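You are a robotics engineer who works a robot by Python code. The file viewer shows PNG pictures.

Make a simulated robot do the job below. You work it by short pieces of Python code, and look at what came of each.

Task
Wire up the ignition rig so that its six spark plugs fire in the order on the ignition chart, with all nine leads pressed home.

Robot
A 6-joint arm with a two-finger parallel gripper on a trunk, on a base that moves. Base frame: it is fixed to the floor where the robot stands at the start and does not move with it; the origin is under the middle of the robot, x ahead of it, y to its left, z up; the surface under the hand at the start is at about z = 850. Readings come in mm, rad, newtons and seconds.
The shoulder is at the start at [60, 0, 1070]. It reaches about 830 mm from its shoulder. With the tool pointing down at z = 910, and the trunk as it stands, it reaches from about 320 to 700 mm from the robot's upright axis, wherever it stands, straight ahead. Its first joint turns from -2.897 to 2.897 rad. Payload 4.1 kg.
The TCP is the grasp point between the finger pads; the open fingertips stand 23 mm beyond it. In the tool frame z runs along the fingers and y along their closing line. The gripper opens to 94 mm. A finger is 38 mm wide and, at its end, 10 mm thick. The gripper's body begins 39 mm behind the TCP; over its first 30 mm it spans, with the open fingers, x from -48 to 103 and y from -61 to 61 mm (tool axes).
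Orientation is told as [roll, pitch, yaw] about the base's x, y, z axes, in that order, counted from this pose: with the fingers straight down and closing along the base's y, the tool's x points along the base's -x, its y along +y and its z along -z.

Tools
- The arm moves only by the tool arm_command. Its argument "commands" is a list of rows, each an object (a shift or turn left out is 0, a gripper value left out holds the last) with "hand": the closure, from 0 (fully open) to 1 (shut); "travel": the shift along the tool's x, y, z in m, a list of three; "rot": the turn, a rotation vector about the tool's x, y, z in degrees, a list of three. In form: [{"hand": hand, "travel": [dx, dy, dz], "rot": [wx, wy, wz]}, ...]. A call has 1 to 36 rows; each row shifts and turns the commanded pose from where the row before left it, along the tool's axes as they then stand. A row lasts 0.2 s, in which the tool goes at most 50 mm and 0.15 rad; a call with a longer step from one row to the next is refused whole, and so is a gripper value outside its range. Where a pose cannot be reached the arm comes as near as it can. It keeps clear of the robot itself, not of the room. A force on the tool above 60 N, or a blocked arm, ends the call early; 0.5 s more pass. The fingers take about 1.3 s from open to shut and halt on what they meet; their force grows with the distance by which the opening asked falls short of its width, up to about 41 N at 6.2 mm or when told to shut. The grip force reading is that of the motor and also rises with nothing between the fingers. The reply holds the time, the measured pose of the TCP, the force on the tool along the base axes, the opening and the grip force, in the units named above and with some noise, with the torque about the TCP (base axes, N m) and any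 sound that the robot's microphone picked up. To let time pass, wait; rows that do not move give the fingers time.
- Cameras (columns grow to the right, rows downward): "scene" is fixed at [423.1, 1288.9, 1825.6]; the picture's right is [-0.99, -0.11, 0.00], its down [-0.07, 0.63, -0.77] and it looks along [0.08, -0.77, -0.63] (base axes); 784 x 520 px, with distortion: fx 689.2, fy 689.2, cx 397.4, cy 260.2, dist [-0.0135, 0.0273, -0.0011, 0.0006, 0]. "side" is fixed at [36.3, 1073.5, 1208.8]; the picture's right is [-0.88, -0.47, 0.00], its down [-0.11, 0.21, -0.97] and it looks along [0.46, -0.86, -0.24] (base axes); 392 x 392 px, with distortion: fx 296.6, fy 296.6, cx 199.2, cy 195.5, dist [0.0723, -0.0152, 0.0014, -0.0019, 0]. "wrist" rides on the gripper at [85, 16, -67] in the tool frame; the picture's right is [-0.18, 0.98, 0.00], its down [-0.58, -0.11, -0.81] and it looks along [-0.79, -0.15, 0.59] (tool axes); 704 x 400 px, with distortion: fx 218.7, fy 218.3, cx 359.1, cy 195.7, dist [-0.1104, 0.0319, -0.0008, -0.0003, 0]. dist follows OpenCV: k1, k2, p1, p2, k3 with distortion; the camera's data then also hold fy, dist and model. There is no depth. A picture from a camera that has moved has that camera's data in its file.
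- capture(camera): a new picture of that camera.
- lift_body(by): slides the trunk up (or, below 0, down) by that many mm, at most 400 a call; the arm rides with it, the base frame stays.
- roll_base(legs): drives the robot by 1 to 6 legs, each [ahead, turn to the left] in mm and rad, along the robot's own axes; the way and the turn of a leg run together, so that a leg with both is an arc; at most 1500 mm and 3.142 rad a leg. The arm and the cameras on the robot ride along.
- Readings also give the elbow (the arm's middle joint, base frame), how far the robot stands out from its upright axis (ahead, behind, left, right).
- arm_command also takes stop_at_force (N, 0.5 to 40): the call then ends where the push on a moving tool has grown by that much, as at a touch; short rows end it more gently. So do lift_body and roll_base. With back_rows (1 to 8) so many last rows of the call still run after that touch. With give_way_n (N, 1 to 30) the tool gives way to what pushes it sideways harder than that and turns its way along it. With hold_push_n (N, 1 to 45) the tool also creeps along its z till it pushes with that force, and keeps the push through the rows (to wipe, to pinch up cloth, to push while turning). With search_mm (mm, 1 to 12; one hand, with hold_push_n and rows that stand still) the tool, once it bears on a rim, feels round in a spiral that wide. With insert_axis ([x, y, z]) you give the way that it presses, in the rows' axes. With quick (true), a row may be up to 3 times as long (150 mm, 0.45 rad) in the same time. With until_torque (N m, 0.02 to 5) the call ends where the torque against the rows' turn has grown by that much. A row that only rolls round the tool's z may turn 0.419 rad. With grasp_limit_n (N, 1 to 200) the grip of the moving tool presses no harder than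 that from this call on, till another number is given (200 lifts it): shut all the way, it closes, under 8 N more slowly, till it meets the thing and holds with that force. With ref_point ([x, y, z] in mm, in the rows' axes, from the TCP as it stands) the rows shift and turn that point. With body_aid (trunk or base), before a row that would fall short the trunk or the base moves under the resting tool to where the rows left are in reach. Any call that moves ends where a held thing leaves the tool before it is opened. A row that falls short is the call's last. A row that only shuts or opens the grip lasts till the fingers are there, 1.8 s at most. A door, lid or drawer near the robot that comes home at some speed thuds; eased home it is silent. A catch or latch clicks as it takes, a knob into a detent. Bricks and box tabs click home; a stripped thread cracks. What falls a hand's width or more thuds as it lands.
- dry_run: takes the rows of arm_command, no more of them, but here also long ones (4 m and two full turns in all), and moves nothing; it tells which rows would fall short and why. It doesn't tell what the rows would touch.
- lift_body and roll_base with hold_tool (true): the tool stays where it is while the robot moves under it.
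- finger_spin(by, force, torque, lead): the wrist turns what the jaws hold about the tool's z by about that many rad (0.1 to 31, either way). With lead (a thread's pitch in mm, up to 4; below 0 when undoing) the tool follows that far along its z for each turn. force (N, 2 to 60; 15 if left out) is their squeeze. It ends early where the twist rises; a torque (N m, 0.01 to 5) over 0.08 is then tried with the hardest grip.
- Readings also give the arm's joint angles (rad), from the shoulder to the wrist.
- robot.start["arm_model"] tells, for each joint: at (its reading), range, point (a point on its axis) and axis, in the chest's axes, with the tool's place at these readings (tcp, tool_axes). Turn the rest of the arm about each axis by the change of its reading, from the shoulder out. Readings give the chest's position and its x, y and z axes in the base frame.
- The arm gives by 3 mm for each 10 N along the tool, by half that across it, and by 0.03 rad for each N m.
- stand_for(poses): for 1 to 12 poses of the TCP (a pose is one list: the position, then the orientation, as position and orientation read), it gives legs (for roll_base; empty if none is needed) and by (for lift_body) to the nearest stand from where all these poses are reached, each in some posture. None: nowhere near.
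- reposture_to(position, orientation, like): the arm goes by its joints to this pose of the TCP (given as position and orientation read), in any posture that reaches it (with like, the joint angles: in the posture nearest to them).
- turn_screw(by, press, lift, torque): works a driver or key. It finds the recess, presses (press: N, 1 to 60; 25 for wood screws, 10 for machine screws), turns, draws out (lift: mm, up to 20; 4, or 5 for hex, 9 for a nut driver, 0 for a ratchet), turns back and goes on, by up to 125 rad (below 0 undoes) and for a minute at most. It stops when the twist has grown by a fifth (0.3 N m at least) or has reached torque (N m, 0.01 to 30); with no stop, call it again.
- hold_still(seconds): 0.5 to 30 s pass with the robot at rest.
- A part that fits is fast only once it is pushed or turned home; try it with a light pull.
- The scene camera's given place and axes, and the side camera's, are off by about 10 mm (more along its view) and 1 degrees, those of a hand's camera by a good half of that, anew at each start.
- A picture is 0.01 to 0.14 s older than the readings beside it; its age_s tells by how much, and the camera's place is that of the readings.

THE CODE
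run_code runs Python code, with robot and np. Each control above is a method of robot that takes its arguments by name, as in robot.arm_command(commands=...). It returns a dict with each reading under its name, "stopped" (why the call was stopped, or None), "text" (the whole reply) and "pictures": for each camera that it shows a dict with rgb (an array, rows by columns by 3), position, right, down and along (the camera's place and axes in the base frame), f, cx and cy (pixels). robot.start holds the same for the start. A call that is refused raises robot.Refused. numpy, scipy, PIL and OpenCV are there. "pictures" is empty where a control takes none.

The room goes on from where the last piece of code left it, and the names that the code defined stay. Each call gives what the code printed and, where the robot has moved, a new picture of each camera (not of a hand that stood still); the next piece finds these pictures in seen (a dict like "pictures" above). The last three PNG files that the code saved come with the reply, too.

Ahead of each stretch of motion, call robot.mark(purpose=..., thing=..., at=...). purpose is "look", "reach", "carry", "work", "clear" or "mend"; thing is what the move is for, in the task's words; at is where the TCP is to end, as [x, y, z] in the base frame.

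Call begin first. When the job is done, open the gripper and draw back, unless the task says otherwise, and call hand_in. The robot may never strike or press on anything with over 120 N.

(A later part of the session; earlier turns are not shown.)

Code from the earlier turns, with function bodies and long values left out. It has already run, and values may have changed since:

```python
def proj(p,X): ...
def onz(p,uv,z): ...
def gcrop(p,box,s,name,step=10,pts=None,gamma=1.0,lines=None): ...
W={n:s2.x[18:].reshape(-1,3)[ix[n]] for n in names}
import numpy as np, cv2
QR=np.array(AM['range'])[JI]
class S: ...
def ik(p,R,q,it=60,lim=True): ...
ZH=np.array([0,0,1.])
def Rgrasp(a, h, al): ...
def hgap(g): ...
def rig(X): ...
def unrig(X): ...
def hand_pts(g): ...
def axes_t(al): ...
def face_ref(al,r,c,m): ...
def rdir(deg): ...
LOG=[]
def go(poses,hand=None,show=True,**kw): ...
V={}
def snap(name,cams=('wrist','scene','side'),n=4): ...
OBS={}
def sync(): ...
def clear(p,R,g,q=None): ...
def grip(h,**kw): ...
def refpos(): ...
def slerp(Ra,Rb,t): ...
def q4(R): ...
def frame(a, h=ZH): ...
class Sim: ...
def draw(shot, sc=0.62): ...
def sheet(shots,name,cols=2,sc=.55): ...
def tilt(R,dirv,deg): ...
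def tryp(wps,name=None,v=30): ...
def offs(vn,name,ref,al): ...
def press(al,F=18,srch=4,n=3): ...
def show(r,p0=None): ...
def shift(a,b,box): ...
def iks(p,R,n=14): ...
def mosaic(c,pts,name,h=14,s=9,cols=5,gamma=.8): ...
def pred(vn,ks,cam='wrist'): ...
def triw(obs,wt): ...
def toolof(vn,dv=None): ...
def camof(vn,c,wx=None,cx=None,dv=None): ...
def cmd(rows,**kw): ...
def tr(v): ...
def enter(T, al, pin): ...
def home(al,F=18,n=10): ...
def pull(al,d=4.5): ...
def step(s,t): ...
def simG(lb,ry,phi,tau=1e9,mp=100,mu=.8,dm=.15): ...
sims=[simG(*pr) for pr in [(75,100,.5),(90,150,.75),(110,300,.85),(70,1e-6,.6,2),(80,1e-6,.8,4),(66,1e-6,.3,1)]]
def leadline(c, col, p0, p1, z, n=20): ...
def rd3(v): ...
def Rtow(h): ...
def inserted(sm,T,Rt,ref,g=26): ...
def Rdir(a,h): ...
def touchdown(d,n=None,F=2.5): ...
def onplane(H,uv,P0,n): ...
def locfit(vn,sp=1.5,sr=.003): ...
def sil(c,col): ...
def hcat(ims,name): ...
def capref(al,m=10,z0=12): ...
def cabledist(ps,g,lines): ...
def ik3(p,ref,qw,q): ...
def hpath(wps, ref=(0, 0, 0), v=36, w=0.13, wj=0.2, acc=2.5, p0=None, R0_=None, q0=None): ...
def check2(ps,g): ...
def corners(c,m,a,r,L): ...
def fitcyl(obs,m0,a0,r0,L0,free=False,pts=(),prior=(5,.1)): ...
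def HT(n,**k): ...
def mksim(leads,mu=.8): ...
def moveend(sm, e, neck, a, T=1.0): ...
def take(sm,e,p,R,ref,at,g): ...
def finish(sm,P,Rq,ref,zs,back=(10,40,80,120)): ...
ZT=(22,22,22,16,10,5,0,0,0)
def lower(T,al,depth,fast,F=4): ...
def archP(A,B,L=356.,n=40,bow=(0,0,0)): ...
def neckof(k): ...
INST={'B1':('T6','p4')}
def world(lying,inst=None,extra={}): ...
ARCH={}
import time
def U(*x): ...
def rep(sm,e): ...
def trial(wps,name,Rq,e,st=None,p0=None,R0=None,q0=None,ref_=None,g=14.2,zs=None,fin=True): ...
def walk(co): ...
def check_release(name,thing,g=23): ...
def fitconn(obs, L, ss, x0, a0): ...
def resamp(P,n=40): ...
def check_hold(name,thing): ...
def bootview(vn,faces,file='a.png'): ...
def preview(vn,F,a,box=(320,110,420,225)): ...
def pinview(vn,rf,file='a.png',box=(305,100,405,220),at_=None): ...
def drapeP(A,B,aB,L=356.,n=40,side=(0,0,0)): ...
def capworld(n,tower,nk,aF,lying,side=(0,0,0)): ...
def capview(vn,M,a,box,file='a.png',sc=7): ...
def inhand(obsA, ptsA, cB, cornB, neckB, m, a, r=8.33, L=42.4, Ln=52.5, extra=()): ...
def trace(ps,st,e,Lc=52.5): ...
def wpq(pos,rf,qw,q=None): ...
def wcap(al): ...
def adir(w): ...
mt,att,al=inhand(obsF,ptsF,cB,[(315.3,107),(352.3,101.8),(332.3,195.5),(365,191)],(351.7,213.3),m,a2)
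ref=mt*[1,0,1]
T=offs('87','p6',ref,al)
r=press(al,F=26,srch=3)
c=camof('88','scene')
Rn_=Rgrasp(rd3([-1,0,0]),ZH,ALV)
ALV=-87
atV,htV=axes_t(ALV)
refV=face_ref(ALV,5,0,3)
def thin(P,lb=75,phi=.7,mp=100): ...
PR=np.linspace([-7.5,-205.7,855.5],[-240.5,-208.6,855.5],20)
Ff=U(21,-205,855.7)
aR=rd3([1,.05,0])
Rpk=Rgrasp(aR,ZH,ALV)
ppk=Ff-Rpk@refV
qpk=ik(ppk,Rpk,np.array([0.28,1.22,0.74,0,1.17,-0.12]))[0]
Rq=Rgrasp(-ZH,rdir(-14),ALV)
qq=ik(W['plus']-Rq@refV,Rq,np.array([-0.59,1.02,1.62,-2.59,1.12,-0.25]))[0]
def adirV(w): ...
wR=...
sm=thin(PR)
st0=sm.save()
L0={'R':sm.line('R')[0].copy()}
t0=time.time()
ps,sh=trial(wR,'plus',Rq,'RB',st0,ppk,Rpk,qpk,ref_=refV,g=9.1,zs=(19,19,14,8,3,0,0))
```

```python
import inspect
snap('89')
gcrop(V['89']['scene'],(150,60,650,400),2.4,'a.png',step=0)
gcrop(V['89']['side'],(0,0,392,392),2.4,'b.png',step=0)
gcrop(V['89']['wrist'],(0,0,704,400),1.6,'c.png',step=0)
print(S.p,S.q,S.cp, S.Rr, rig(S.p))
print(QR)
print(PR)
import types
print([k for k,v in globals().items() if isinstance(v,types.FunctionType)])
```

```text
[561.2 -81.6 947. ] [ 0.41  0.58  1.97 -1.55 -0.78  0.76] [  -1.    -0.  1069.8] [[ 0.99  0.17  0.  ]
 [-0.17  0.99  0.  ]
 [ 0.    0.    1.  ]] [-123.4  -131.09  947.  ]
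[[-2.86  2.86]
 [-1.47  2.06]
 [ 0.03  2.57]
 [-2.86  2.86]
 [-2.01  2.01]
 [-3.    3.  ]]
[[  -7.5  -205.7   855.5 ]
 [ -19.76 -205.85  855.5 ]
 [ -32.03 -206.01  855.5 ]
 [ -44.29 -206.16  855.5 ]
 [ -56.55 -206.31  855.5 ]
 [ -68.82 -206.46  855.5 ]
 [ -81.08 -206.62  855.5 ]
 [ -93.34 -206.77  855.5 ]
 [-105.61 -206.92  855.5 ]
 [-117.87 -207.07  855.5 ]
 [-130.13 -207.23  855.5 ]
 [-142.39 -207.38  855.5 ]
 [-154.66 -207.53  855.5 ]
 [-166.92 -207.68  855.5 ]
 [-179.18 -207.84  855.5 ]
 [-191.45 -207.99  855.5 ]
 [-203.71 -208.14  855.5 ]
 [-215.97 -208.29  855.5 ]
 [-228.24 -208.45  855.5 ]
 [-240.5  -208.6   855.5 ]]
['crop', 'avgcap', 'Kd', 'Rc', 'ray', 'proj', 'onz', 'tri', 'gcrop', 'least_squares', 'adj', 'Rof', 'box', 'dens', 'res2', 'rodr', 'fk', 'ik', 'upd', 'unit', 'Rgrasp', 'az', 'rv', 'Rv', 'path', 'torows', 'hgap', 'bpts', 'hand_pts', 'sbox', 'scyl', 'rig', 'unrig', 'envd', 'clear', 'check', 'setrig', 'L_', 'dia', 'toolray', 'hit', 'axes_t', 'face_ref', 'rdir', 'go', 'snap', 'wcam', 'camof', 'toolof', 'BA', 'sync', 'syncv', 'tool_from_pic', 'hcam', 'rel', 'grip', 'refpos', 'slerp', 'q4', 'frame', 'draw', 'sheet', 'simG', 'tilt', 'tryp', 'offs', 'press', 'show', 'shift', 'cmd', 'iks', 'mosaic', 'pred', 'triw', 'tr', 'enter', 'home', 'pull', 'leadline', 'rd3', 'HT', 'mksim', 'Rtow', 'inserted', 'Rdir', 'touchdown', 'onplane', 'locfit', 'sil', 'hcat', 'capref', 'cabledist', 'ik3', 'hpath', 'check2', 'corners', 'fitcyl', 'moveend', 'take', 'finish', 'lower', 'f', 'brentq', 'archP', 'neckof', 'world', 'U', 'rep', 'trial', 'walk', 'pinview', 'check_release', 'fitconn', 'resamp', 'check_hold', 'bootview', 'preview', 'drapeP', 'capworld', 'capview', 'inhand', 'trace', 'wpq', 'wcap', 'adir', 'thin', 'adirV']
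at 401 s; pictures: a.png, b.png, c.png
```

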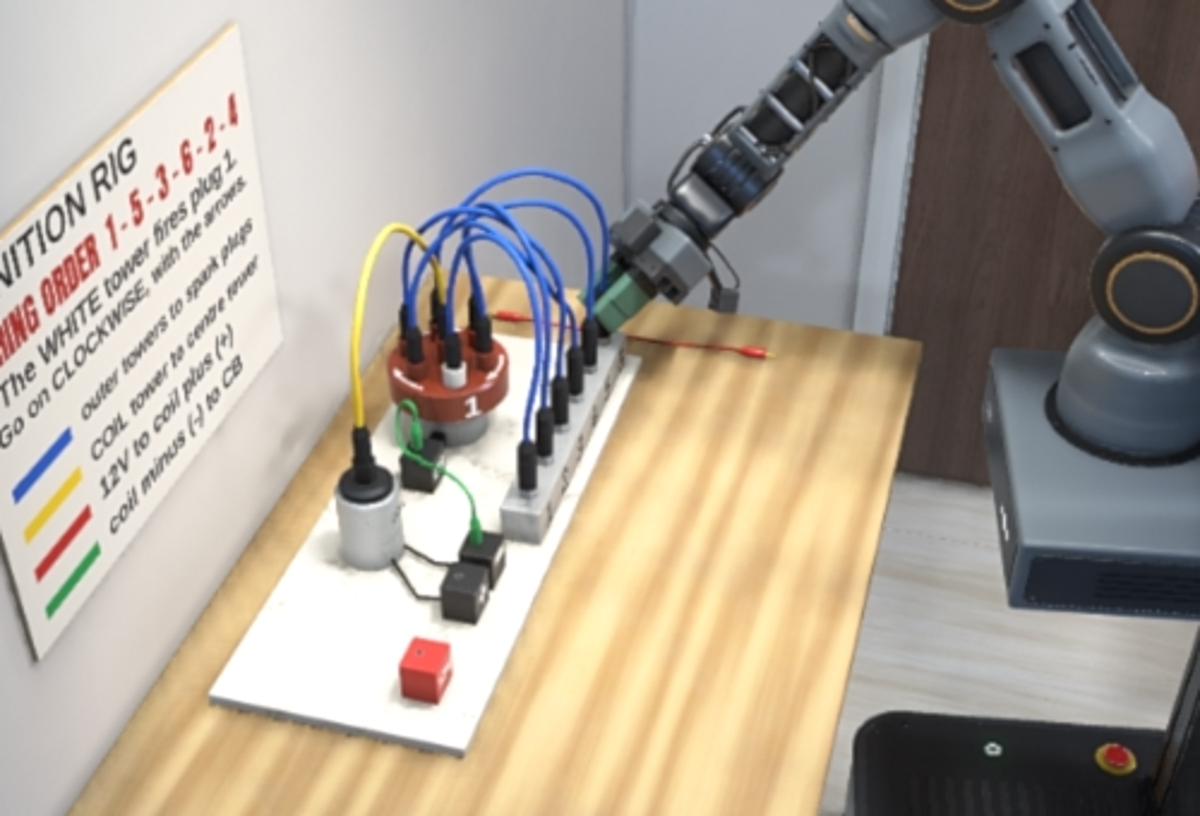

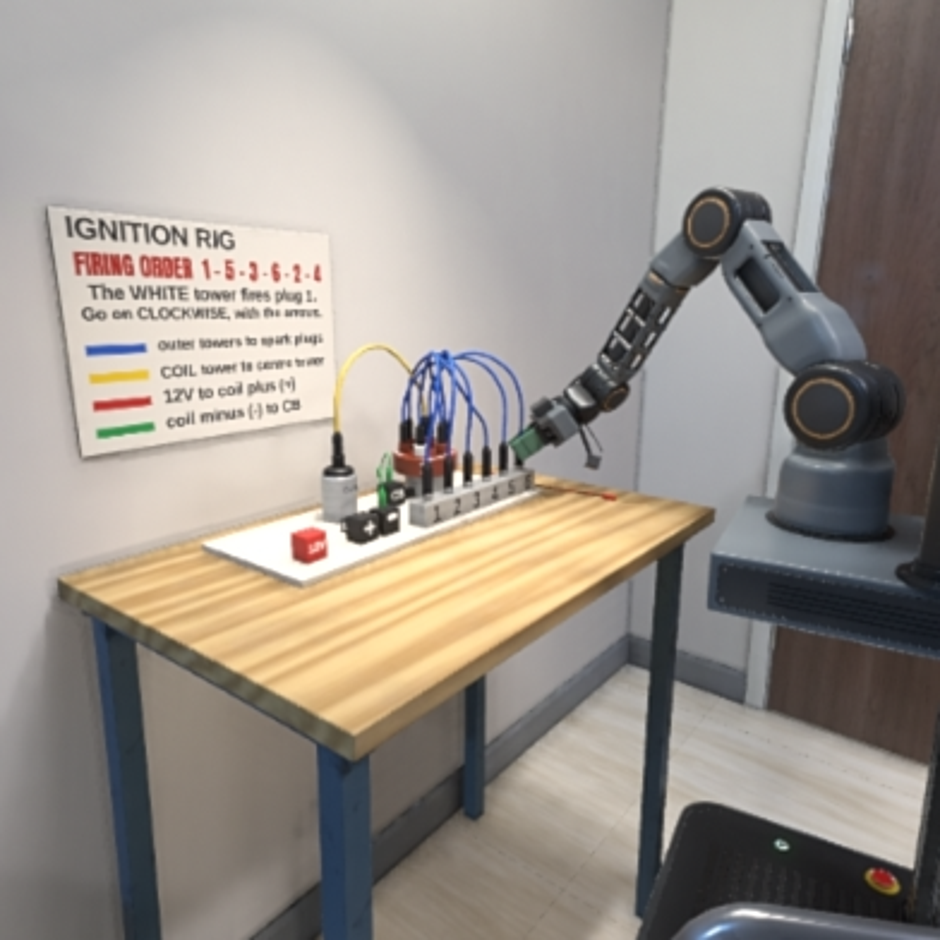

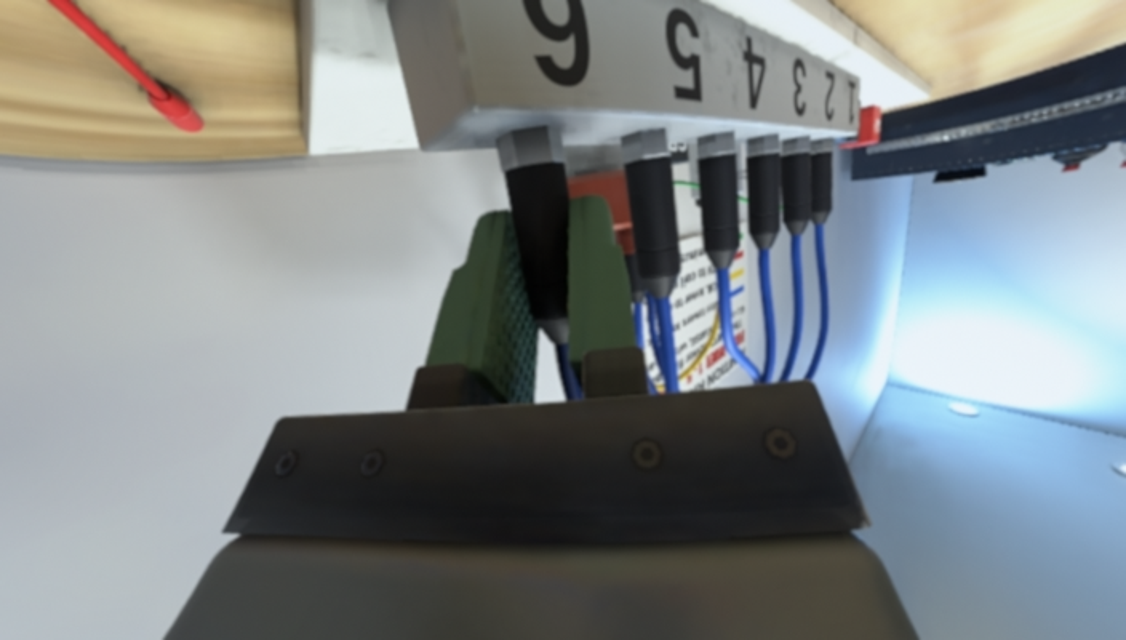

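```python
print([ (j['range']) for j in robot.start['arm_model']['joints']] if 'joints' in robot.start['arm_model'] else robot.start['arm_model'])
print(LOG[-1]['text'])
qI=np.array([-.59,1.01,1.62,-2.55,1.08,-.28])
for nm in ('plus','12V'):
    if nm not in W: print(W.keys()); break
    for h in (-20,-10,0,10,15,20,25):
        R=Rgrasp(-ZH,rdir(h),ALV); p=W[nm]-R@refV; q,e=ik(p,R,qI,100); print(nm,h,q,round(e,1),clear(p,R,9.1,q),clear(p,R,22,q)[:2])
print(list(sm.L.keys()), ZT)
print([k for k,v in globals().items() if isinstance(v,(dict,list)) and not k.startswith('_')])
```

```text
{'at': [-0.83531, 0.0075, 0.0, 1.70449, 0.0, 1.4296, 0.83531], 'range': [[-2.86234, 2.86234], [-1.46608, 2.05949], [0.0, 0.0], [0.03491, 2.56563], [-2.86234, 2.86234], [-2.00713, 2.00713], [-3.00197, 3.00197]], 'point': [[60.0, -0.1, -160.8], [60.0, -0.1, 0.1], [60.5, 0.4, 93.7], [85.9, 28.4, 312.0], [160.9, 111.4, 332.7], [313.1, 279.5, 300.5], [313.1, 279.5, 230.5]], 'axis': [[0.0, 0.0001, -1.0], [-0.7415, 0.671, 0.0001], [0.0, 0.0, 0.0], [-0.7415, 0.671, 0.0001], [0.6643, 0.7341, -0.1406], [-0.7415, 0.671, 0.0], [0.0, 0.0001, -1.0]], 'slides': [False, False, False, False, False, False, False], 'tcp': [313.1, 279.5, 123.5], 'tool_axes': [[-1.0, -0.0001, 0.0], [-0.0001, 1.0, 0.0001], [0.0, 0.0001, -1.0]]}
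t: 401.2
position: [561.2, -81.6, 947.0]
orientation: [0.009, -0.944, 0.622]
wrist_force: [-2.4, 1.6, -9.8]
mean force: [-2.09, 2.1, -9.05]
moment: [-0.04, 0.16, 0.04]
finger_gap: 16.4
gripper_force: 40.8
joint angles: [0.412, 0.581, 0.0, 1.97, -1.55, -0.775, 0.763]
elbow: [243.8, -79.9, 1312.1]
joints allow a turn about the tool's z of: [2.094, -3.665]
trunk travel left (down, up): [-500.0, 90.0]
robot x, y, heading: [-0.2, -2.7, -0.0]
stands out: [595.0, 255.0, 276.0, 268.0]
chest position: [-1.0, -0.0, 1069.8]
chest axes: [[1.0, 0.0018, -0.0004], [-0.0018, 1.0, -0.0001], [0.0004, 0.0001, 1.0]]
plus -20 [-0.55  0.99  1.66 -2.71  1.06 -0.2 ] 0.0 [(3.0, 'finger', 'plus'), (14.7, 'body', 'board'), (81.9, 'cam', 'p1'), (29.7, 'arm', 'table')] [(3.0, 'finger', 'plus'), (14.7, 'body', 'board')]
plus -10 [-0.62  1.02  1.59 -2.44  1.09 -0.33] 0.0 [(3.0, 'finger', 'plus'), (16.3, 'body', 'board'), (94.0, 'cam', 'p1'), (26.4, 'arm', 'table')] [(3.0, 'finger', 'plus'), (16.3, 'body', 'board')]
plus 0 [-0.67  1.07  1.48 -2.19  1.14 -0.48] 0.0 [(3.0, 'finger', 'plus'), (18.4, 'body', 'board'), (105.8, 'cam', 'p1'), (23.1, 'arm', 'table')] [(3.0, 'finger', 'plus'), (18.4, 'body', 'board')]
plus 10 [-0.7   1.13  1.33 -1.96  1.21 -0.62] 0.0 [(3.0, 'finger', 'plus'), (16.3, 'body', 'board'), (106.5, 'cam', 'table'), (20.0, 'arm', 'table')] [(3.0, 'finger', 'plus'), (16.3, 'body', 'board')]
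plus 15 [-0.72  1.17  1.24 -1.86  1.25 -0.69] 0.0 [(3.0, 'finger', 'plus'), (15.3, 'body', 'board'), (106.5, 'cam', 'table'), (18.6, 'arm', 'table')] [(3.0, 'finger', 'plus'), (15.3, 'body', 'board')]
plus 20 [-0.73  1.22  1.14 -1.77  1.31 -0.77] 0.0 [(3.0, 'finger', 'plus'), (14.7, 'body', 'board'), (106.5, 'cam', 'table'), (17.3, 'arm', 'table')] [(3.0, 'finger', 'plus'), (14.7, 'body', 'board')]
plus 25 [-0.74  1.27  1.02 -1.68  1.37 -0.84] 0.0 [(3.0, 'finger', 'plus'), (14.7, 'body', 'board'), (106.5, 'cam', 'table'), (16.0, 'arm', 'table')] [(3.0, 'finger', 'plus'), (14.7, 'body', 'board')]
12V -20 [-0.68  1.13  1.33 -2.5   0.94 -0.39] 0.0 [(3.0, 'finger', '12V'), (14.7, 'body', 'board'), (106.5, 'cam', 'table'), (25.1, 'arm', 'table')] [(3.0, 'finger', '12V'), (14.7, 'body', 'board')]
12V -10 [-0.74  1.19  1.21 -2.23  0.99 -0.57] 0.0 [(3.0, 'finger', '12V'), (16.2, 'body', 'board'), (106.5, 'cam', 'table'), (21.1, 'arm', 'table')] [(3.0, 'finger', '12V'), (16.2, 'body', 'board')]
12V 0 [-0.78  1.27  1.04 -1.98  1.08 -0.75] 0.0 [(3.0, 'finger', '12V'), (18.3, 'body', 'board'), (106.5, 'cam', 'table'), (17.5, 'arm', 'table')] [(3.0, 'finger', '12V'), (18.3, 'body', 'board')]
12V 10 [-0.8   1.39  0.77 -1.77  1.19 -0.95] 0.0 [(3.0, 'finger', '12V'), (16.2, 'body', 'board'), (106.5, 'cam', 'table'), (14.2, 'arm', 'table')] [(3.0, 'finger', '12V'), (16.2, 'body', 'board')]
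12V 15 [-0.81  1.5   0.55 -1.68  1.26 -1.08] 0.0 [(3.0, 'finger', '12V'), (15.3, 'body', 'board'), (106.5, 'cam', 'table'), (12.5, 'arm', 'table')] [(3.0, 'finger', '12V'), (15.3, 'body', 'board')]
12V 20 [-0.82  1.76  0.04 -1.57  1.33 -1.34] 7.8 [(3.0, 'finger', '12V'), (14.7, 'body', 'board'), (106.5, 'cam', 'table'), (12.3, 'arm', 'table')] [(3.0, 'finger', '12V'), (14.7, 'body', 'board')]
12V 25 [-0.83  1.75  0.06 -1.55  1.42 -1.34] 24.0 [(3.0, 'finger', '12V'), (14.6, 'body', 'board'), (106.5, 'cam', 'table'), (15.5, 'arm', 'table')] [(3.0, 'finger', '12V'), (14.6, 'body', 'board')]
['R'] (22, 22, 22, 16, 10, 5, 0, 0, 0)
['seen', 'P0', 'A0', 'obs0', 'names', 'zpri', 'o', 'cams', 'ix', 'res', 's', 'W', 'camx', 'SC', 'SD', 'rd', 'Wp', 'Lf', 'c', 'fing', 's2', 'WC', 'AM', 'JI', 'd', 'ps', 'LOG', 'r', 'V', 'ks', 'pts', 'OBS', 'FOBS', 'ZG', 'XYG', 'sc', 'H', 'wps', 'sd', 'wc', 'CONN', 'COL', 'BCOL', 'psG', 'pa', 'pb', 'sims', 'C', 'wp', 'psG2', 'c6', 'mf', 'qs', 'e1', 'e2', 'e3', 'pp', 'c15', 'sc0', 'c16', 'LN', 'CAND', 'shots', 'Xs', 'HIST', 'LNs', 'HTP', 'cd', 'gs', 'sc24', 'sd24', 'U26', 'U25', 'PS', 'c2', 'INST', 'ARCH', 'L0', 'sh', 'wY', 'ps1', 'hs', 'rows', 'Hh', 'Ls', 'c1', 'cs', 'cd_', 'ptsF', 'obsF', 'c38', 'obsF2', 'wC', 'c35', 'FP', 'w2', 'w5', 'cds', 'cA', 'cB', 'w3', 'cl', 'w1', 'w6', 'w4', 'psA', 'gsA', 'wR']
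at 401 s; pictures: none, as the robot has not moved
```

```python
print(type(ARCH), ARCH.keys() if isinstance(ARCH,dict) else len(ARCH)); print(L0.keys())
Ff=U(21,-205,855.7); aR=rd3([1,.05,0]); Rpk=Rgrasp(aR,ZH,ALV); ppk=Ff-Rpk@refV; qpk=ik(ppk,Rpk,np.array([.28,1.18,.81,0,1.1,-.17]),100)[0]; print(qpk)
def mkR1(h=12,mid=((-250,-120,1075,(-.75,1.0,-.2)),(-275,90,1095,(-1.35,1.1,-.35)),(-235,195,1050,(-1.7,1.25,-.5))),pre=(-45,14,36)):
    Rq=Rgrasp(-ZH,rdir(h),ALV); qq=ik(W['plus']-Rq@refV,Rq,qI,100)[0]
    w=[(U(8,-208,910),Rpk,qpk)]; q=qpk
    w.append(wpq(U(-110,-215,1010),refV,(-.15,1.1,-.17),q)); q=w[-1][2]
    for u,v,z,qw in mid:
        w.append(wpq(U(u,v,z),refV,qw,q)); q=w[-1][2]
    w.append((W['plus']+rd3([pre[0],pre[1],pre[2]]) if False else W['plus']+rdir(h)*42+ZH*36,Rq,qq))
    return w,Rq,qq
w,Rq,qq=mkR1()
for x in w: print(rig(x[0]).round(0),adirV(x))
ps=hpath(w,refV,p0=ppk,R0_=Rpk,q0=qpk); check2(ps,9.1)
def simR(ps,Rq,name,st,e='RB',show=True):
    sm.load(st); sh=[]; tr_=[]
    for seg in np.array_split(np.arange(len(ps)),4):
        for i in seg:
            sm.run([ps[i]]); nk,a=sm.end(e); tr_.append((nk+a*28).round().astype(int).tolist())
        if show: sh.append(sm.shot())
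    p,R=ps[-1]; sm.step(.5)
    sm.run([(p+(W[name]+ZH*18-R@refV-p)*t,R) for t in (.3,.7,1)])
    a,b=finish(sm,W[name],Rq,refV,(18,14,10,5,0,0),back=(10,40,80)); nk,d=sm.end(e)
    print('face',(nk+d*28).round(0),'az %.0f'%np.degrees(np.arctan2(d[1],-d[0])),'dz %.2f'%d[2])
    return tr_,sh+[a,b]
sm.load(st0); print(sm.held, sm.end('RA'),sm.end('RB'))
t_,sh=simR(ps,Rq,'plus',st0); print(t_)
sheet(sh,'a.png')
```

```text
<class 'dict'> dict_keys(['B1', 'B2', 'Y', 'B3', 'B5', 'B6'])
dict_keys(['R'])
[ 0.28  1.18  0.81  0.01  1.1  -0.17]
[   8. -208.  910.] (array([1.  , 0.05, 0.  ]), array([0., 0., 1.]), array([ 0.28,  1.18,  0.81,  0.01,  1.1 , -0.17]))
[-110. -215. 1010.] (array([ 0.99,  0.11, -0.07]), array([0.05, 0.14, 0.99]), array([ 0.28,  0.52,  1.51, -0.15,  1.1 , -0.17]))
[-250. -120. 1075.] (array([ 0.66,  0.71, -0.26]), array([-0.27,  0.54,  0.79]), array([-0.14, -0.06,  2.18, -0.75,  1.  , -0.2 ]))
[-275.   90. 1095.] (array([-0.06,  0.67, -0.74]), array([-0.85,  0.35,  0.4 ]), array([-0.78,  0.04,  2.21, -1.35,  1.1 , -0.35]))
[-235.  195. 1050.] (array([-0.05,  0.23, -0.97]), array([-0.97,  0.22,  0.11]), array([-0.88,  0.46,  1.96, -1.7 ,  1.25, -0.5 ]))
[-135.  253.  935.] (array([ 0.,  0., -1.]), array([-0.98,  0.21, -0.  ]), array([-0.71,  1.14,  1.3 , -1.92,  1.23, -0.65]))
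rows 35 err 0.0 limit margin 0.31 j6 1.0 1.27 end [-0.78  1.01  1.44 -1.86  1.27 -0.65] {'finger': (7.2, 'table', 0), 'body': (57.6, 'board', 0), 'cam': (46.0, 'p6', 0), 'arm': (55.4, 'table', 34)}
('RA', array([ 5.81,  0.  , 18.68]), array([[ 1.  , -0.  , -0.05],
       [-0.  , -1.  ,  0.  ],
       [-0.05, -0.  , -1.  ]])) (array([  -6.97, -206.4 ,  855.7 ]), array([ 1.  ,  0.05, -0.  ])) (array([-239.74, -208.58,  855.46]), array([-1.  , -0.01,  0.06]))
face [-180.  156.  861.] az -10 dz -0.05
[[-268, -209, 857], [-268, -209, 857], [-269, -209, 857], [-273, -207, 857], [-276, -205, 858], [-277, -204, 858], [-278, -201, 857], [-279, -199, 856], [-280, -199, 855], [-282, -199, 856], [-284, -199, 857], [-286, -198, 858], [-287, -197, 859], [-288, -195, 860], [-288, -194, 861], [-288, -191, 861], [-290, -176, 861], [-294, -129, 863], [-287, -107, 867], [-276, -104, 874], [-269, -84, 880], [-265, -49, 883], [-259, -20, 888], [-250, 0, 893], [-245, 24, 896], [-239, 54, 895], [-228, 80, 892], [-213, 103, 888], [-195, 127, 876], [-180, 152, 861], [-177, 152, 860], [-174, 153, 858], [-174, 154, 856], [-175, 154, 857], [-175, 154, 857]]
at 401 s; pictures: a.png
```

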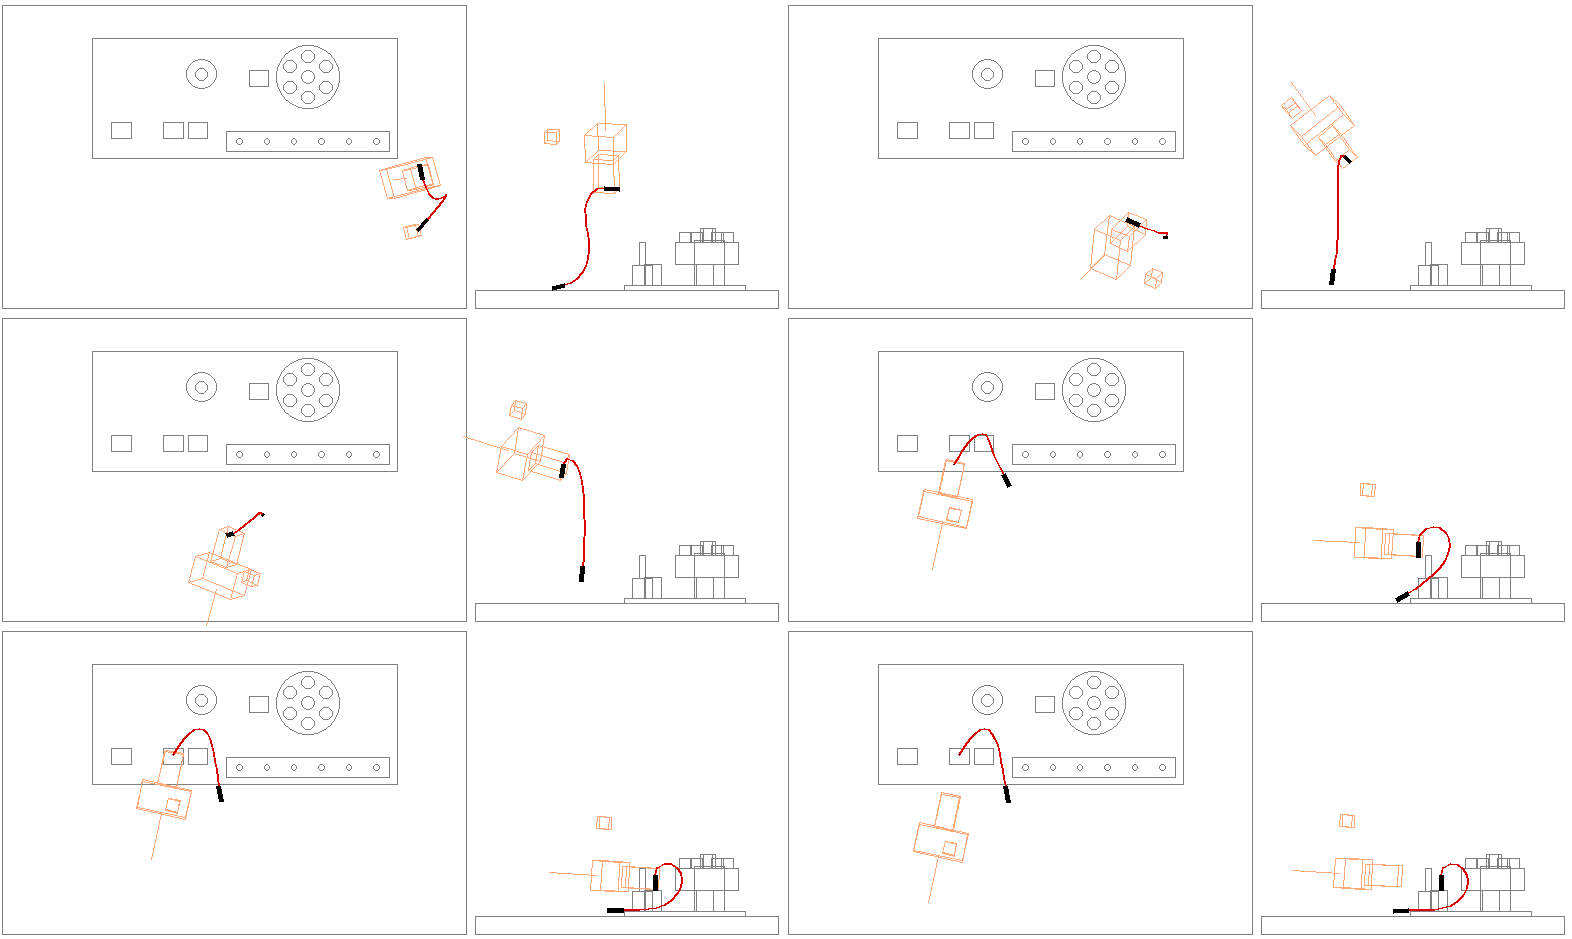

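```python
w,Rq,qq=mkR1(15,mid=((-255,-120,1070,(-.7,1.0,-.15)),(-325,60,1090,(-1.25,1.2,-.1)),(-305,195,1050,(-1.5,1.4,-.15)),(-205,235,975,(-1.7,1.35,-.35))))
for x in w: print(rig(x[0]).round(0),adirV(x))
ps=hpath(w,refV,p0=ppk,R0_=Rpk,q0=qpk); check2(ps,9.1)
t_,sh=simR(ps,Rq,'plus',st0); print(t_)
sheet(sh,'a.png')
```

```text
[   8. -208.  910.] (array([1.  , 0.05, 0.  ]), array([0., 0., 1.]), array([ 0.28,  1.18,  0.81,  0.01,  1.1 , -0.17]))
[-110. -215. 1010.] (array([ 0.99,  0.11, -0.07]), array([0.05, 0.14, 0.99]), array([ 0.28,  0.52,  1.51, -0.15,  1.1 , -0.17]))
[-255. -120. 1070.] (array([ 0.71,  0.67, -0.21]), array([-0.24,  0.52,  0.82]), array([-0.13, -0.07,  2.19, -0.7 ,  1.  , -0.15]))
[-325.   60. 1090.] (array([ 0.09,  0.79, -0.61]), array([-0.8 ,  0.42,  0.43]), array([-0.87, -0.08,  2.36, -1.25,  1.2 , -0.1 ]))
[-305.  195. 1050.] (array([ 0.06,  0.53, -0.85]), array([-0.94,  0.33,  0.13]), array([-1.04,  0.42,  2.04, -1.5 ,  1.4 , -0.15]))
[-205.  235.  975.] (array([ 0.04,  0.29, -0.96]), array([-0.95,  0.3 ,  0.05]), array([-0.88,  0.8 ,  1.7 , -1.7 ,  1.35, -0.35]))
[-134.  255.  935.] (array([ 0., -0., -1.]), array([-0.97,  0.26, -0.  ]), array([-0.72,  1.17,  1.24, -1.86,  1.25, -0.69]))
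rows 34 err 0.0 limit margin 0.19 j6 1.0 1.4 end [-0.79  1.04  1.38 -1.8   1.3  -0.7 ] {'finger': (7.3, 'table', 0), 'body': (57.8, 'board', 0), 'cam': (46.0, 'p6', 0), 'arm': (54.5, 'table', 33)}
face [-233.  154.  856.] az -3 dz 0.01
[[-268, -209, 857], [-268, -209, 857], [-269, -209, 857], [-273, -207, 857], [-276, -205, 858], [-277, -204, 858], [-277, -200, 857], [-278, -199, 856], [-280, -199, 855], [-282, -199, 856], [-284, -199, 858], [-286, -198, 859], [-288, -197, 860], [-288, -195, 860], [-289, -193, 861], [-289, -190, 861], [-301, -168, 861], [-324, -123, 862], [-331, -87, 866], [-320, -82, 871], [-313, -70, 878], [-316, -36, 882], [-316, 1, 884], [-305, 31, 884], [-295, 66, 879], [-289, 104, 874], [-283, 124, 861], [-279, 124, 860], [-276, 124, 858], [-275, 125, 857], [-273, 127, 856], [-262, 135, 855], [-252, 142, 855], [-249, 144, 855]]
at 401 s; pictures: a.png
```

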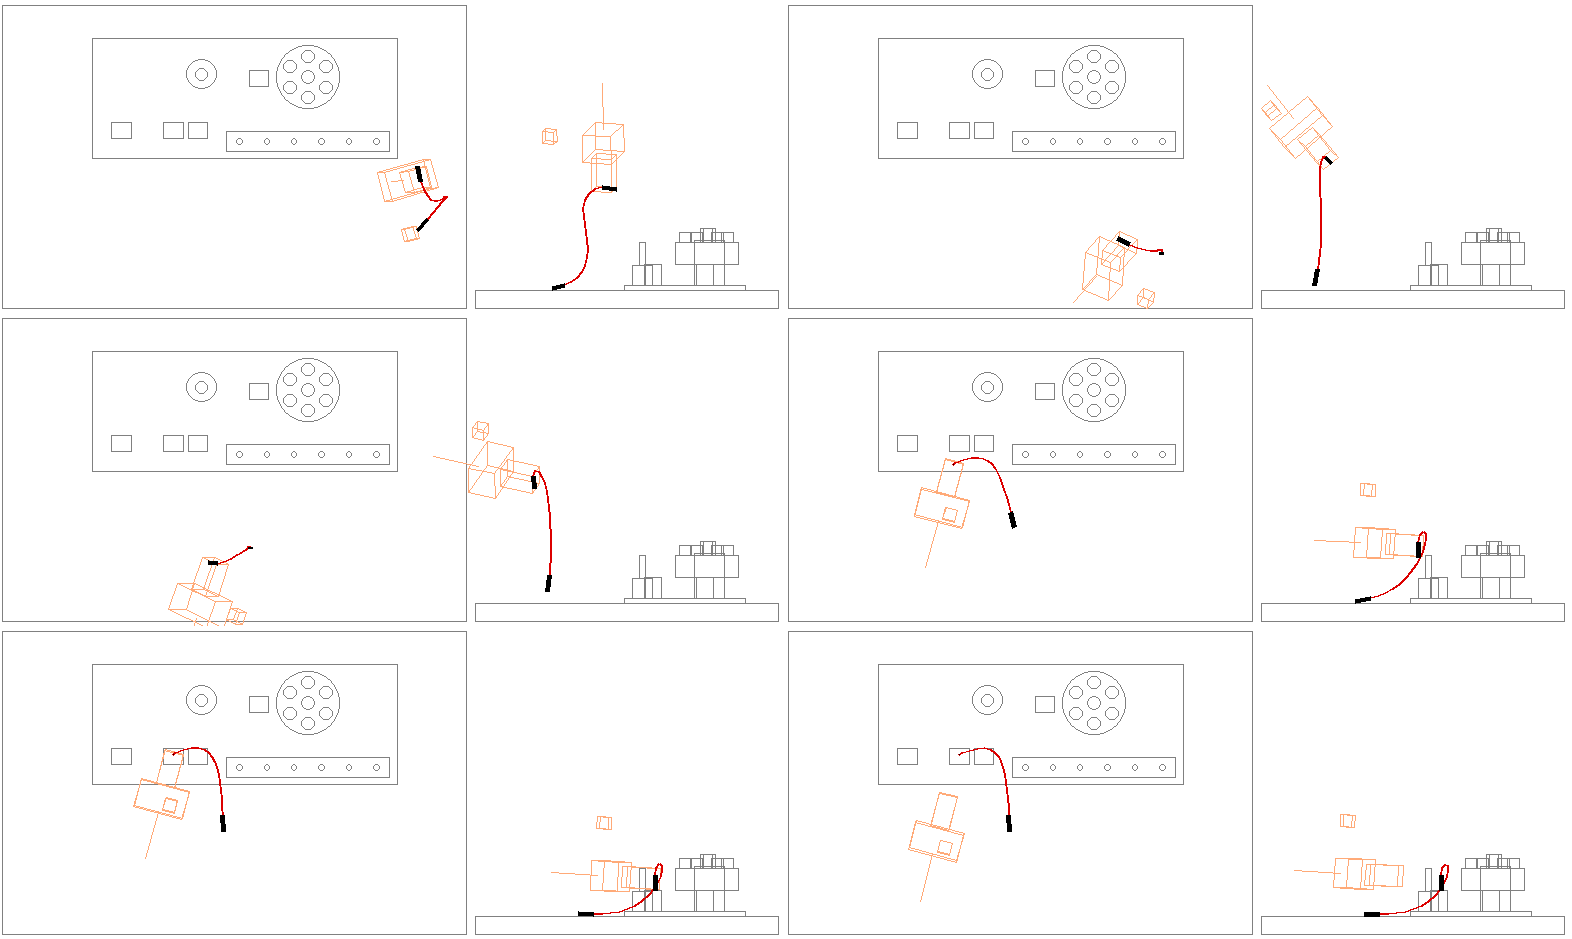

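```python
def mkR2(h,mid):
    Rq=Rgrasp(-ZH,rdir(h),ALV); qq=ik(W['12V']-Rq@refV,Rq,qI,100)[0]
    w=[(U(10,-207,900),Rpk,qpk)]; q=qpk
    w.append(wpq(U(-110,-213,1005),refV,(-.15,1.1,-.17),q)); q=w[-1][2]
    for u,v,z,qw in mid:
        w.append(wpq(U(u,v,z),refV,qw,q)); q=w[-1][2]
    w.append((W['12V']+rdir(h)*42+ZH*36,Rq,qq))
    return w,Rq,qq
w,Rq,qq=mkR2(3,((-250,-110,1065,(-.65,1.0,-.15)),(-310,110,1085,(-1.2,1.1,-.1)),(-305,280,1045,(-1.5,1.3,-.1)),(-215,325,975,(-1.7,1.22,-.3))))
for x in w: print(rig(x[0]).round(0),adirV(x))
ps=hpath(w,refV,v=42,p0=ppk,R0_=Rpk,q0=qpk); check2(ps,9.1)
t_,sh=simR(ps,Rq,'12V',st0); print(t_)
sheet(sh,'a.png')
```

```text
[  10. -207.  900.] (array([1.  , 0.05, 0.  ]), array([0., 0., 1.]), array([ 0.28,  1.18,  0.81,  0.01,  1.1 , -0.17]))
[-110. -213. 1005.] (array([ 0.99,  0.12, -0.08]), array([0.06, 0.14, 0.99]), array([ 0.28,  0.53,  1.51, -0.15,  1.1 , -0.17]))
[-250. -110. 1065.] (array([ 0.73,  0.66, -0.2 ]), array([-0.22,  0.49,  0.84]), array([-0.13, -0.03,  2.16, -0.65,  1.  , -0.15]))
[-310.  110. 1085.] (array([ 0.02,  0.85, -0.52]), array([-0.79,  0.33,  0.51]), array([-0.87,  0.01,  2.23, -1.2 ,  1.1 , -0.1 ]))
[-305.  280. 1045.] (array([-0.02,  0.66, -0.75]), array([-0.96,  0.2 ,  0.2 ]), array([-1.09,  0.53,  1.83, -1.5 ,  1.3 , -0.1 ]))
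[-215.  325.  975.] (array([-0.04,  0.46, -0.89]), array([-0.98,  0.13,  0.12]), array([-0.95,  0.87,  1.51, -1.7 ,  1.22, -0.3 ]))
[-136.  341.  935.] (array([ 0.,  0., -1.]), array([-1.  ,  0.05, -0.  ]), array([-0.79,  1.3 ,  0.97, -1.92,  1.11, -0.81]))
rows 33 err 0.0 limit margin 0.29 j6 1.0 1.3 end [-0.85  1.14  1.18 -1.89  1.17 -0.78] {'finger': (8.5, 'table', 0), 'body': (59.0, 'board', 0), 'cam': (45.9, 'p6', 0), 'arm': (53.1, 'table', 32)}
face [-224.  226.  856.] az -11 dz -0.00
[[-268, -209, 857], [-269, -209, 857], [-275, -208, 857], [-282, -204, 857], [-284, -202, 858], [-285, -199, 857], [-286, -197, 856], [-287, -197, 855], [-289, -197, 856], [-291, -196, 858], [-293, -195, 859], [-295, -194, 860], [-295, -192, 861], [-295, -189, 861], [-296, -183, 861], [-306, -149, 861], [-313, -109, 861], [-308, -63, 861], [-301, -22, 864], [-298, -2, 870], [-296, 25, 875], [-291, 69, 876], [-285, 119, 874], [-284, 159, 868], [-283, 181, 861], [-279, 182, 860], [-277, 183, 857], [-275, 185, 856], [-270, 189, 856], [-257, 199, 855], [-245, 209, 855], [-238, 214, 855], [-235, 216, 855]]
at 401 s; pictures: a.png
```

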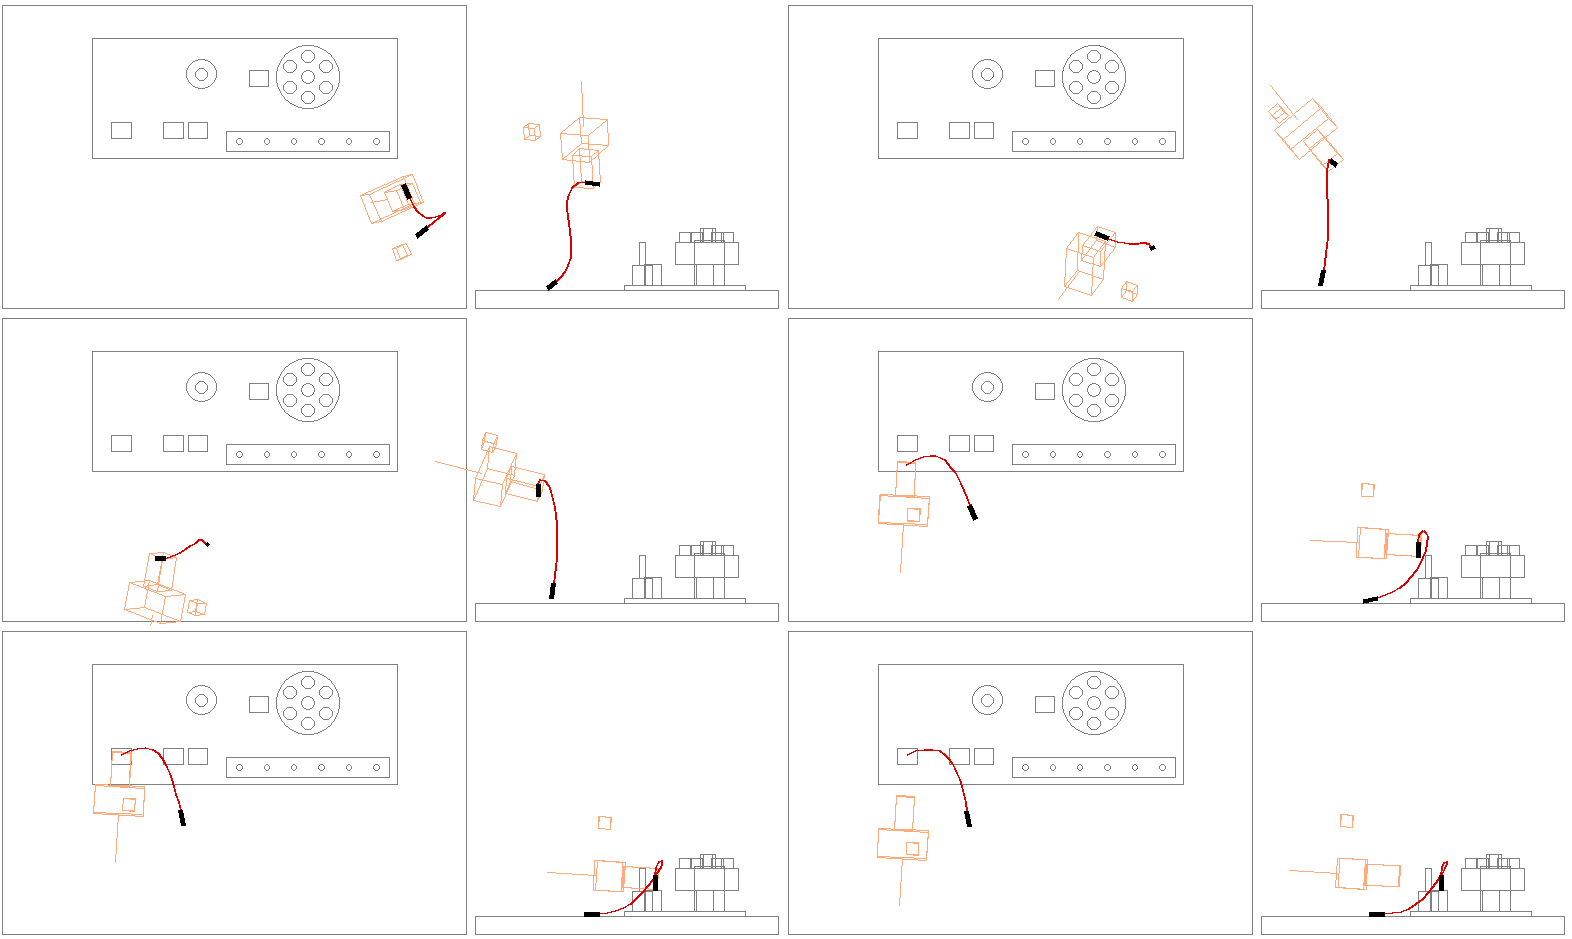

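```python
w,Rq,qq=mkR2(2,((-250,-110,1065,(-.65,1.0,-.15)),(-305,130,1085,(-1.2,1.1,-.1)),(-300,315,1048,(-1.5,1.3,-.12)),(-215,345,975,(-1.7,1.22,-.35))))
for x in w: print(rig(x[0]).round(0),adirV(x))
ps=hpath(w,refV,v=42,p0=ppk,R0_=Rpk,q0=qpk); check2(ps,9.1)
print(cabledist(ps,9.1,[unrig(np.array(a)) if np.array(a)[:,0].mean()<300 else np.array(a) for a in ARCH.values()]))
shots=[]
for lb,phi in ((40,.3),(55,.7),(75,.3),(75,.7),(95,.5)):
    sm=thin(PR,lb,phi); take(sm,'RA',ppk,Rpk,refV,atV,9.1); st=sm.save()
    t_,sh=simR(ps,Rq,'12V',st); shots.append(sh[-2])
sheet(shots,'a.png')
print({k:(v.min(0),v.max(0)) for k,v in hand_pts(20).items()})
```

```text
[  10. -207.  900.] (array([1.  , 0.05, 0.  ]), array([0., 0., 1.]), array([ 0.28,  1.18,  0.81,  0.01,  1.1 , -0.17]))
[-110. -213. 1005.] (array([ 0.99,  0.12, -0.08]), array([0.06, 0.14, 0.99]), array([ 0.28,  0.53,  1.51, -0.15,  1.1 , -0.17]))
[-250. -110. 1065.] (array([ 0.73,  0.66, -0.2 ]), array([-0.22,  0.49,  0.84]), array([-0.13, -0.03,  2.16, -0.65,  1.  , -0.15]))
[-305.  130. 1085.] (array([ 0.01,  0.86, -0.52]), array([-0.8 ,  0.32,  0.51]), array([-0.88,  0.06,  2.17, -1.2 ,  1.1 , -0.1 ]))
[-300.  315. 1048.] (array([-0.02,  0.69, -0.72]), array([-0.97,  0.18,  0.19]), array([-1.1 ,  0.6 ,  1.7 , -1.5 ,  1.3 , -0.12]))
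[-215.  345.  975.] (array([-0.04,  0.45, -0.89]), array([-0.99,  0.11,  0.11]), array([-0.97,  0.91,  1.43, -1.7 ,  1.22, -0.35]))
[-136.  340.  935.] (array([-0.,  0., -1.]), array([-1.  ,  0.03, -0.  ]), array([-0.78,  1.29,  0.99, -1.94,  1.1 , -0.79]))
rows 34 err 0.0 limit margin 0.32 j6 1.0 1.3 end [-0.84  1.12  1.2  -1.91  1.16 -0.76] {'finger': (8.3, 'table', 0), 'body': (58.8, 'board', 0), 'cam': (45.9, 'p6', 0), 'arm': (53.4, 'table', 33)}
[101, 102, 105, 95, 92, 92, 88, 93, 99, 108, 115, 119, 117, 118, 120, 116, 118, 127, 141, 154, 173, 182, 190, 203, 217, 229, 219, 209, 202, 199, 195, 187, 183, 182]
face [-266.  228.  856.] az -29 dz 0.02
face [-244.  227.  858.] az -26 dz 0.08
face [-257.  230.  856.] az -7 dz -0.15
face [-227.  251.  856.] az -4 dz 0.00
face [-209.  201.  856.] az -11 dz -0.36
{'finger': (array([-19., -24., -39.]), array([19., 24., 23.])), 'body': (array([ -48.,  -45., -150.]), array([ 33.,  45., -39.])), 'cam': (array([  30.  ,    3.07, -100.  ]), array([113.87,  32.83, -57.87]))}
at 401 s; pictures: a.png
```

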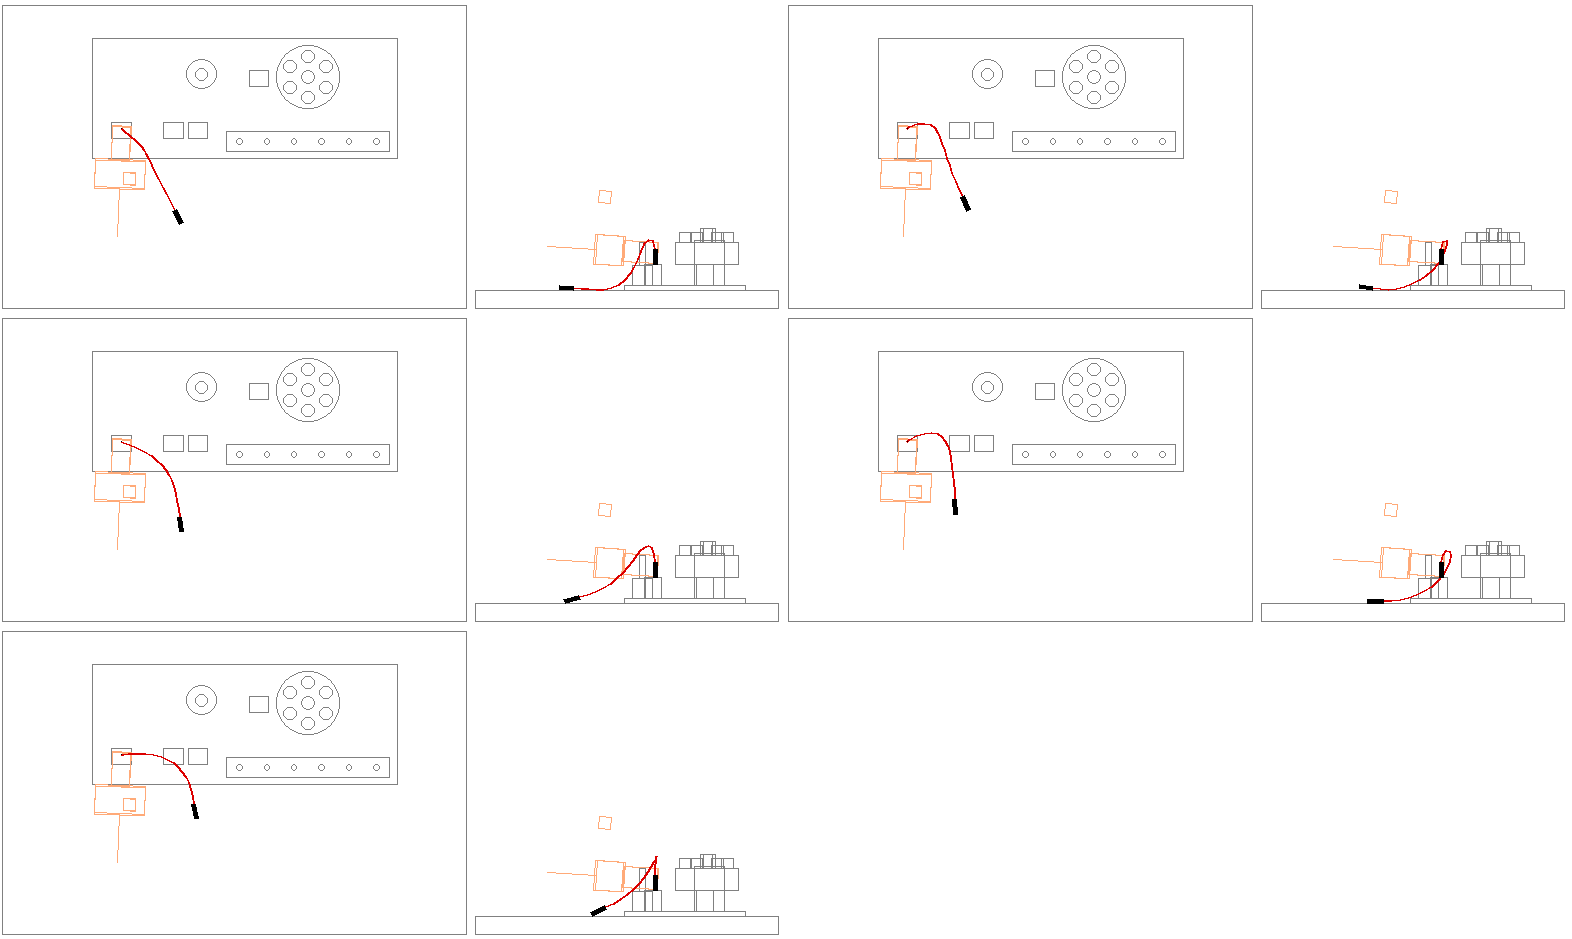

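```python
wRed=w; RqR=Rq
sync()
AL=[unrig(np.array(a)) if np.array(a)[:,0].mean()<300 else np.array(a) for a in ARCH.values()]
print({k:(np.array(a)[[0,-1]].round(0).tolist()) for k,a in ARCH.items()})
p1=S.p-S.R[:,2]*35+ZH*5
Hov=Ff+ZH*38-Rpk@refV
w=[(p1,S.R.copy(),S.q.copy())]
w.append(wpq(U(-148,-185,985),(0,0,0),(-1.2,-.3,.55),w[-1][2]))
w.append(wpq(U(-115,-215,985),(0,0,0),(-.85,.25,.35),w[-1][2]))
w.append(wpq(U(-45,-215,955),(0,0,0),(-.25,.85,.0),w[-1][2]))
w.append((Hov,Rpk,qpk))
for x in w: print(rig(x[0]).round(0),x[2])
ps=hpath(w,(0,0,0),v=30); check2(ps,27); print(cabledist(ps,27,AL)); print(S.Qplan)
```

```text
{'B1': [[-38.0, -0.0, 995.0], [-117.0, -25.0, 960.0]], 'B2': [[19.0, 33.0, 995.0], [-117.0, -75.0, 960.0]], 'Y': [[0.0, -0.0, 1002.0], [5.0, 194.0, 1002.0]], 'B3': [[38.0, 0.0, 995.0], [-117.0, 25.0, 960.0]], 'B5': [[-19.0, 33.0, 995.0], [-117.0, 125.0, 960.0]], 'B6': [[-19.0, -33.0, 995.0], [-117.0, 75.0, 960.0]]}
[-143. -151.  973.] [ 0.41  0.58  1.97 -1.55 -0.78  0.76]
[-148. -185.  985.] [ 0.37  0.32  2.17 -1.2  -0.3   0.55]
[-115. -215.  985.] [ 0.26  0.42  1.94 -0.85  0.25  0.35]
[ -45. -215.  955.] [ 0.25  0.79  1.31 -0.25  0.85  0.  ]
[  -2. -206.  913.] [ 0.28  1.18  0.81  0.01  1.1  -0.17]
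rows 18 err 0.0 limit margin 0.40 j6 -0.8 1.16 end [ 0.28  1.12  0.81  0.01  1.16 -0.17] {'finger': (2.8, 'p6', 1), 'body': (33.1, 'p6', 0), 'cam': (47.2, 'p6', 17), 'arm': (97.4, 'wall', 17)}
[19, 29, 47, 54, 61, 69, 79, 81, 78, 77, 71, 73, 78, 83, 94, 99, 100, 100]
[[ 0.42  0.57  1.97 -1.58 -0.78  0.78]
 [ 0.44  0.53  1.99 -1.62 -0.8   0.81]
 [ 0.47  0.46  2.05 -1.6  -0.77  0.79]
 [ 0.46  0.41  2.1  -1.5  -0.65  0.73]
 [ 0.43  0.37  2.14 -1.38 -0.52  0.66]
 [ 0.4   0.34  2.16 -1.27 -0.39  0.59]
 [ 0.36  0.32  2.16 -1.16 -0.25  0.53]
 [ 0.33  0.33  2.12 -1.07 -0.1   0.47]
 [ 0.3   0.36  2.05 -0.98  0.06  0.42]
 [ 0.27  0.41  1.96 -0.87  0.23  0.36]
 [ 0.24  0.47  1.84 -0.73  0.39  0.28]
 [ 0.23  0.56  1.69 -0.57  0.54  0.19]
 [ 0.24  0.66  1.52 -0.41  0.69  0.1 ]
 [ 0.25  0.77  1.34 -0.27  0.83  0.01]
 [ 0.26  0.89  1.15 -0.15  0.97 -0.07]
 [ 0.28  1.02  0.96 -0.05  1.08 -0.13]
 [ 0.28  1.09  0.85 -0.    1.14 -0.16]
 [ 0.28  1.12  0.81  0.01  1.16 -0.17]]
at 401 s; pictures: none, as the robot has not moved
```

```python
robot.mark(purpose='clear',thing='blue lead on spark plug 6',at=p1.tolist())
grip(hgap(27))
sync()
w[0]=(S.p-S.R[:,2]*35+ZH*5,S.R.copy(),S.q.copy())
ps=hpath(w,(0,0,0),v=30); ok=check2(ps,27)
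if ok:
    robot.mark(purpose='reach',thing='red lead, far plug',at=ppk.tolist())
    r=go(ps,hgap(27))
    snap('90')
    c=camof('90','wrist')
    P_=[proj(c,Ff),proj(c,Ff-aR*18),proj(c,Ff-aR*28)]; print(P_)
    u0,v0=P_[1].astype(int)
    gcrop(c,(u0-70,v0-60,u0+70,v0+60),7,'a.png',pts=P_)
```

```text
gap 27.4 gf 0.2 F [-0.6 -0.5  0.4] p [561.3 -81.7 947.1] None []
rows 18 err 0.0 limit margin 0.40 j6 -0.8 1.16 end [ 0.28  1.12  0.81  0.01  1.16 -0.17] {'finger': (2.9, 'p6', 1), 'body': (33.2, 'p6', 0), 'cam': (47.2, 'p6', 17), 'arm': (97.4, 'wall', 17)}
t 406.5 p [ 669.4 -177.4  917.1] err [ 1.01 -1.74  4.44] [-0.03 -0.26  0.11] F [ 0.4 -0.4 -1.1] M [0.02, 0.04, 0.01] gap 27.4 gf 0.1 q [ 0.29  1.11  0.82  0.01  1.16 -0.17] cz 1069.9 | None ["joints allow a turn about the tool's z of: [3.142, -2.793]"]
[array([356.17, 135.51]), array([350.67, 114.09]), array([347.11, 100.26])]
at 407 s; pictures: scene, wrist, side, a.png
```

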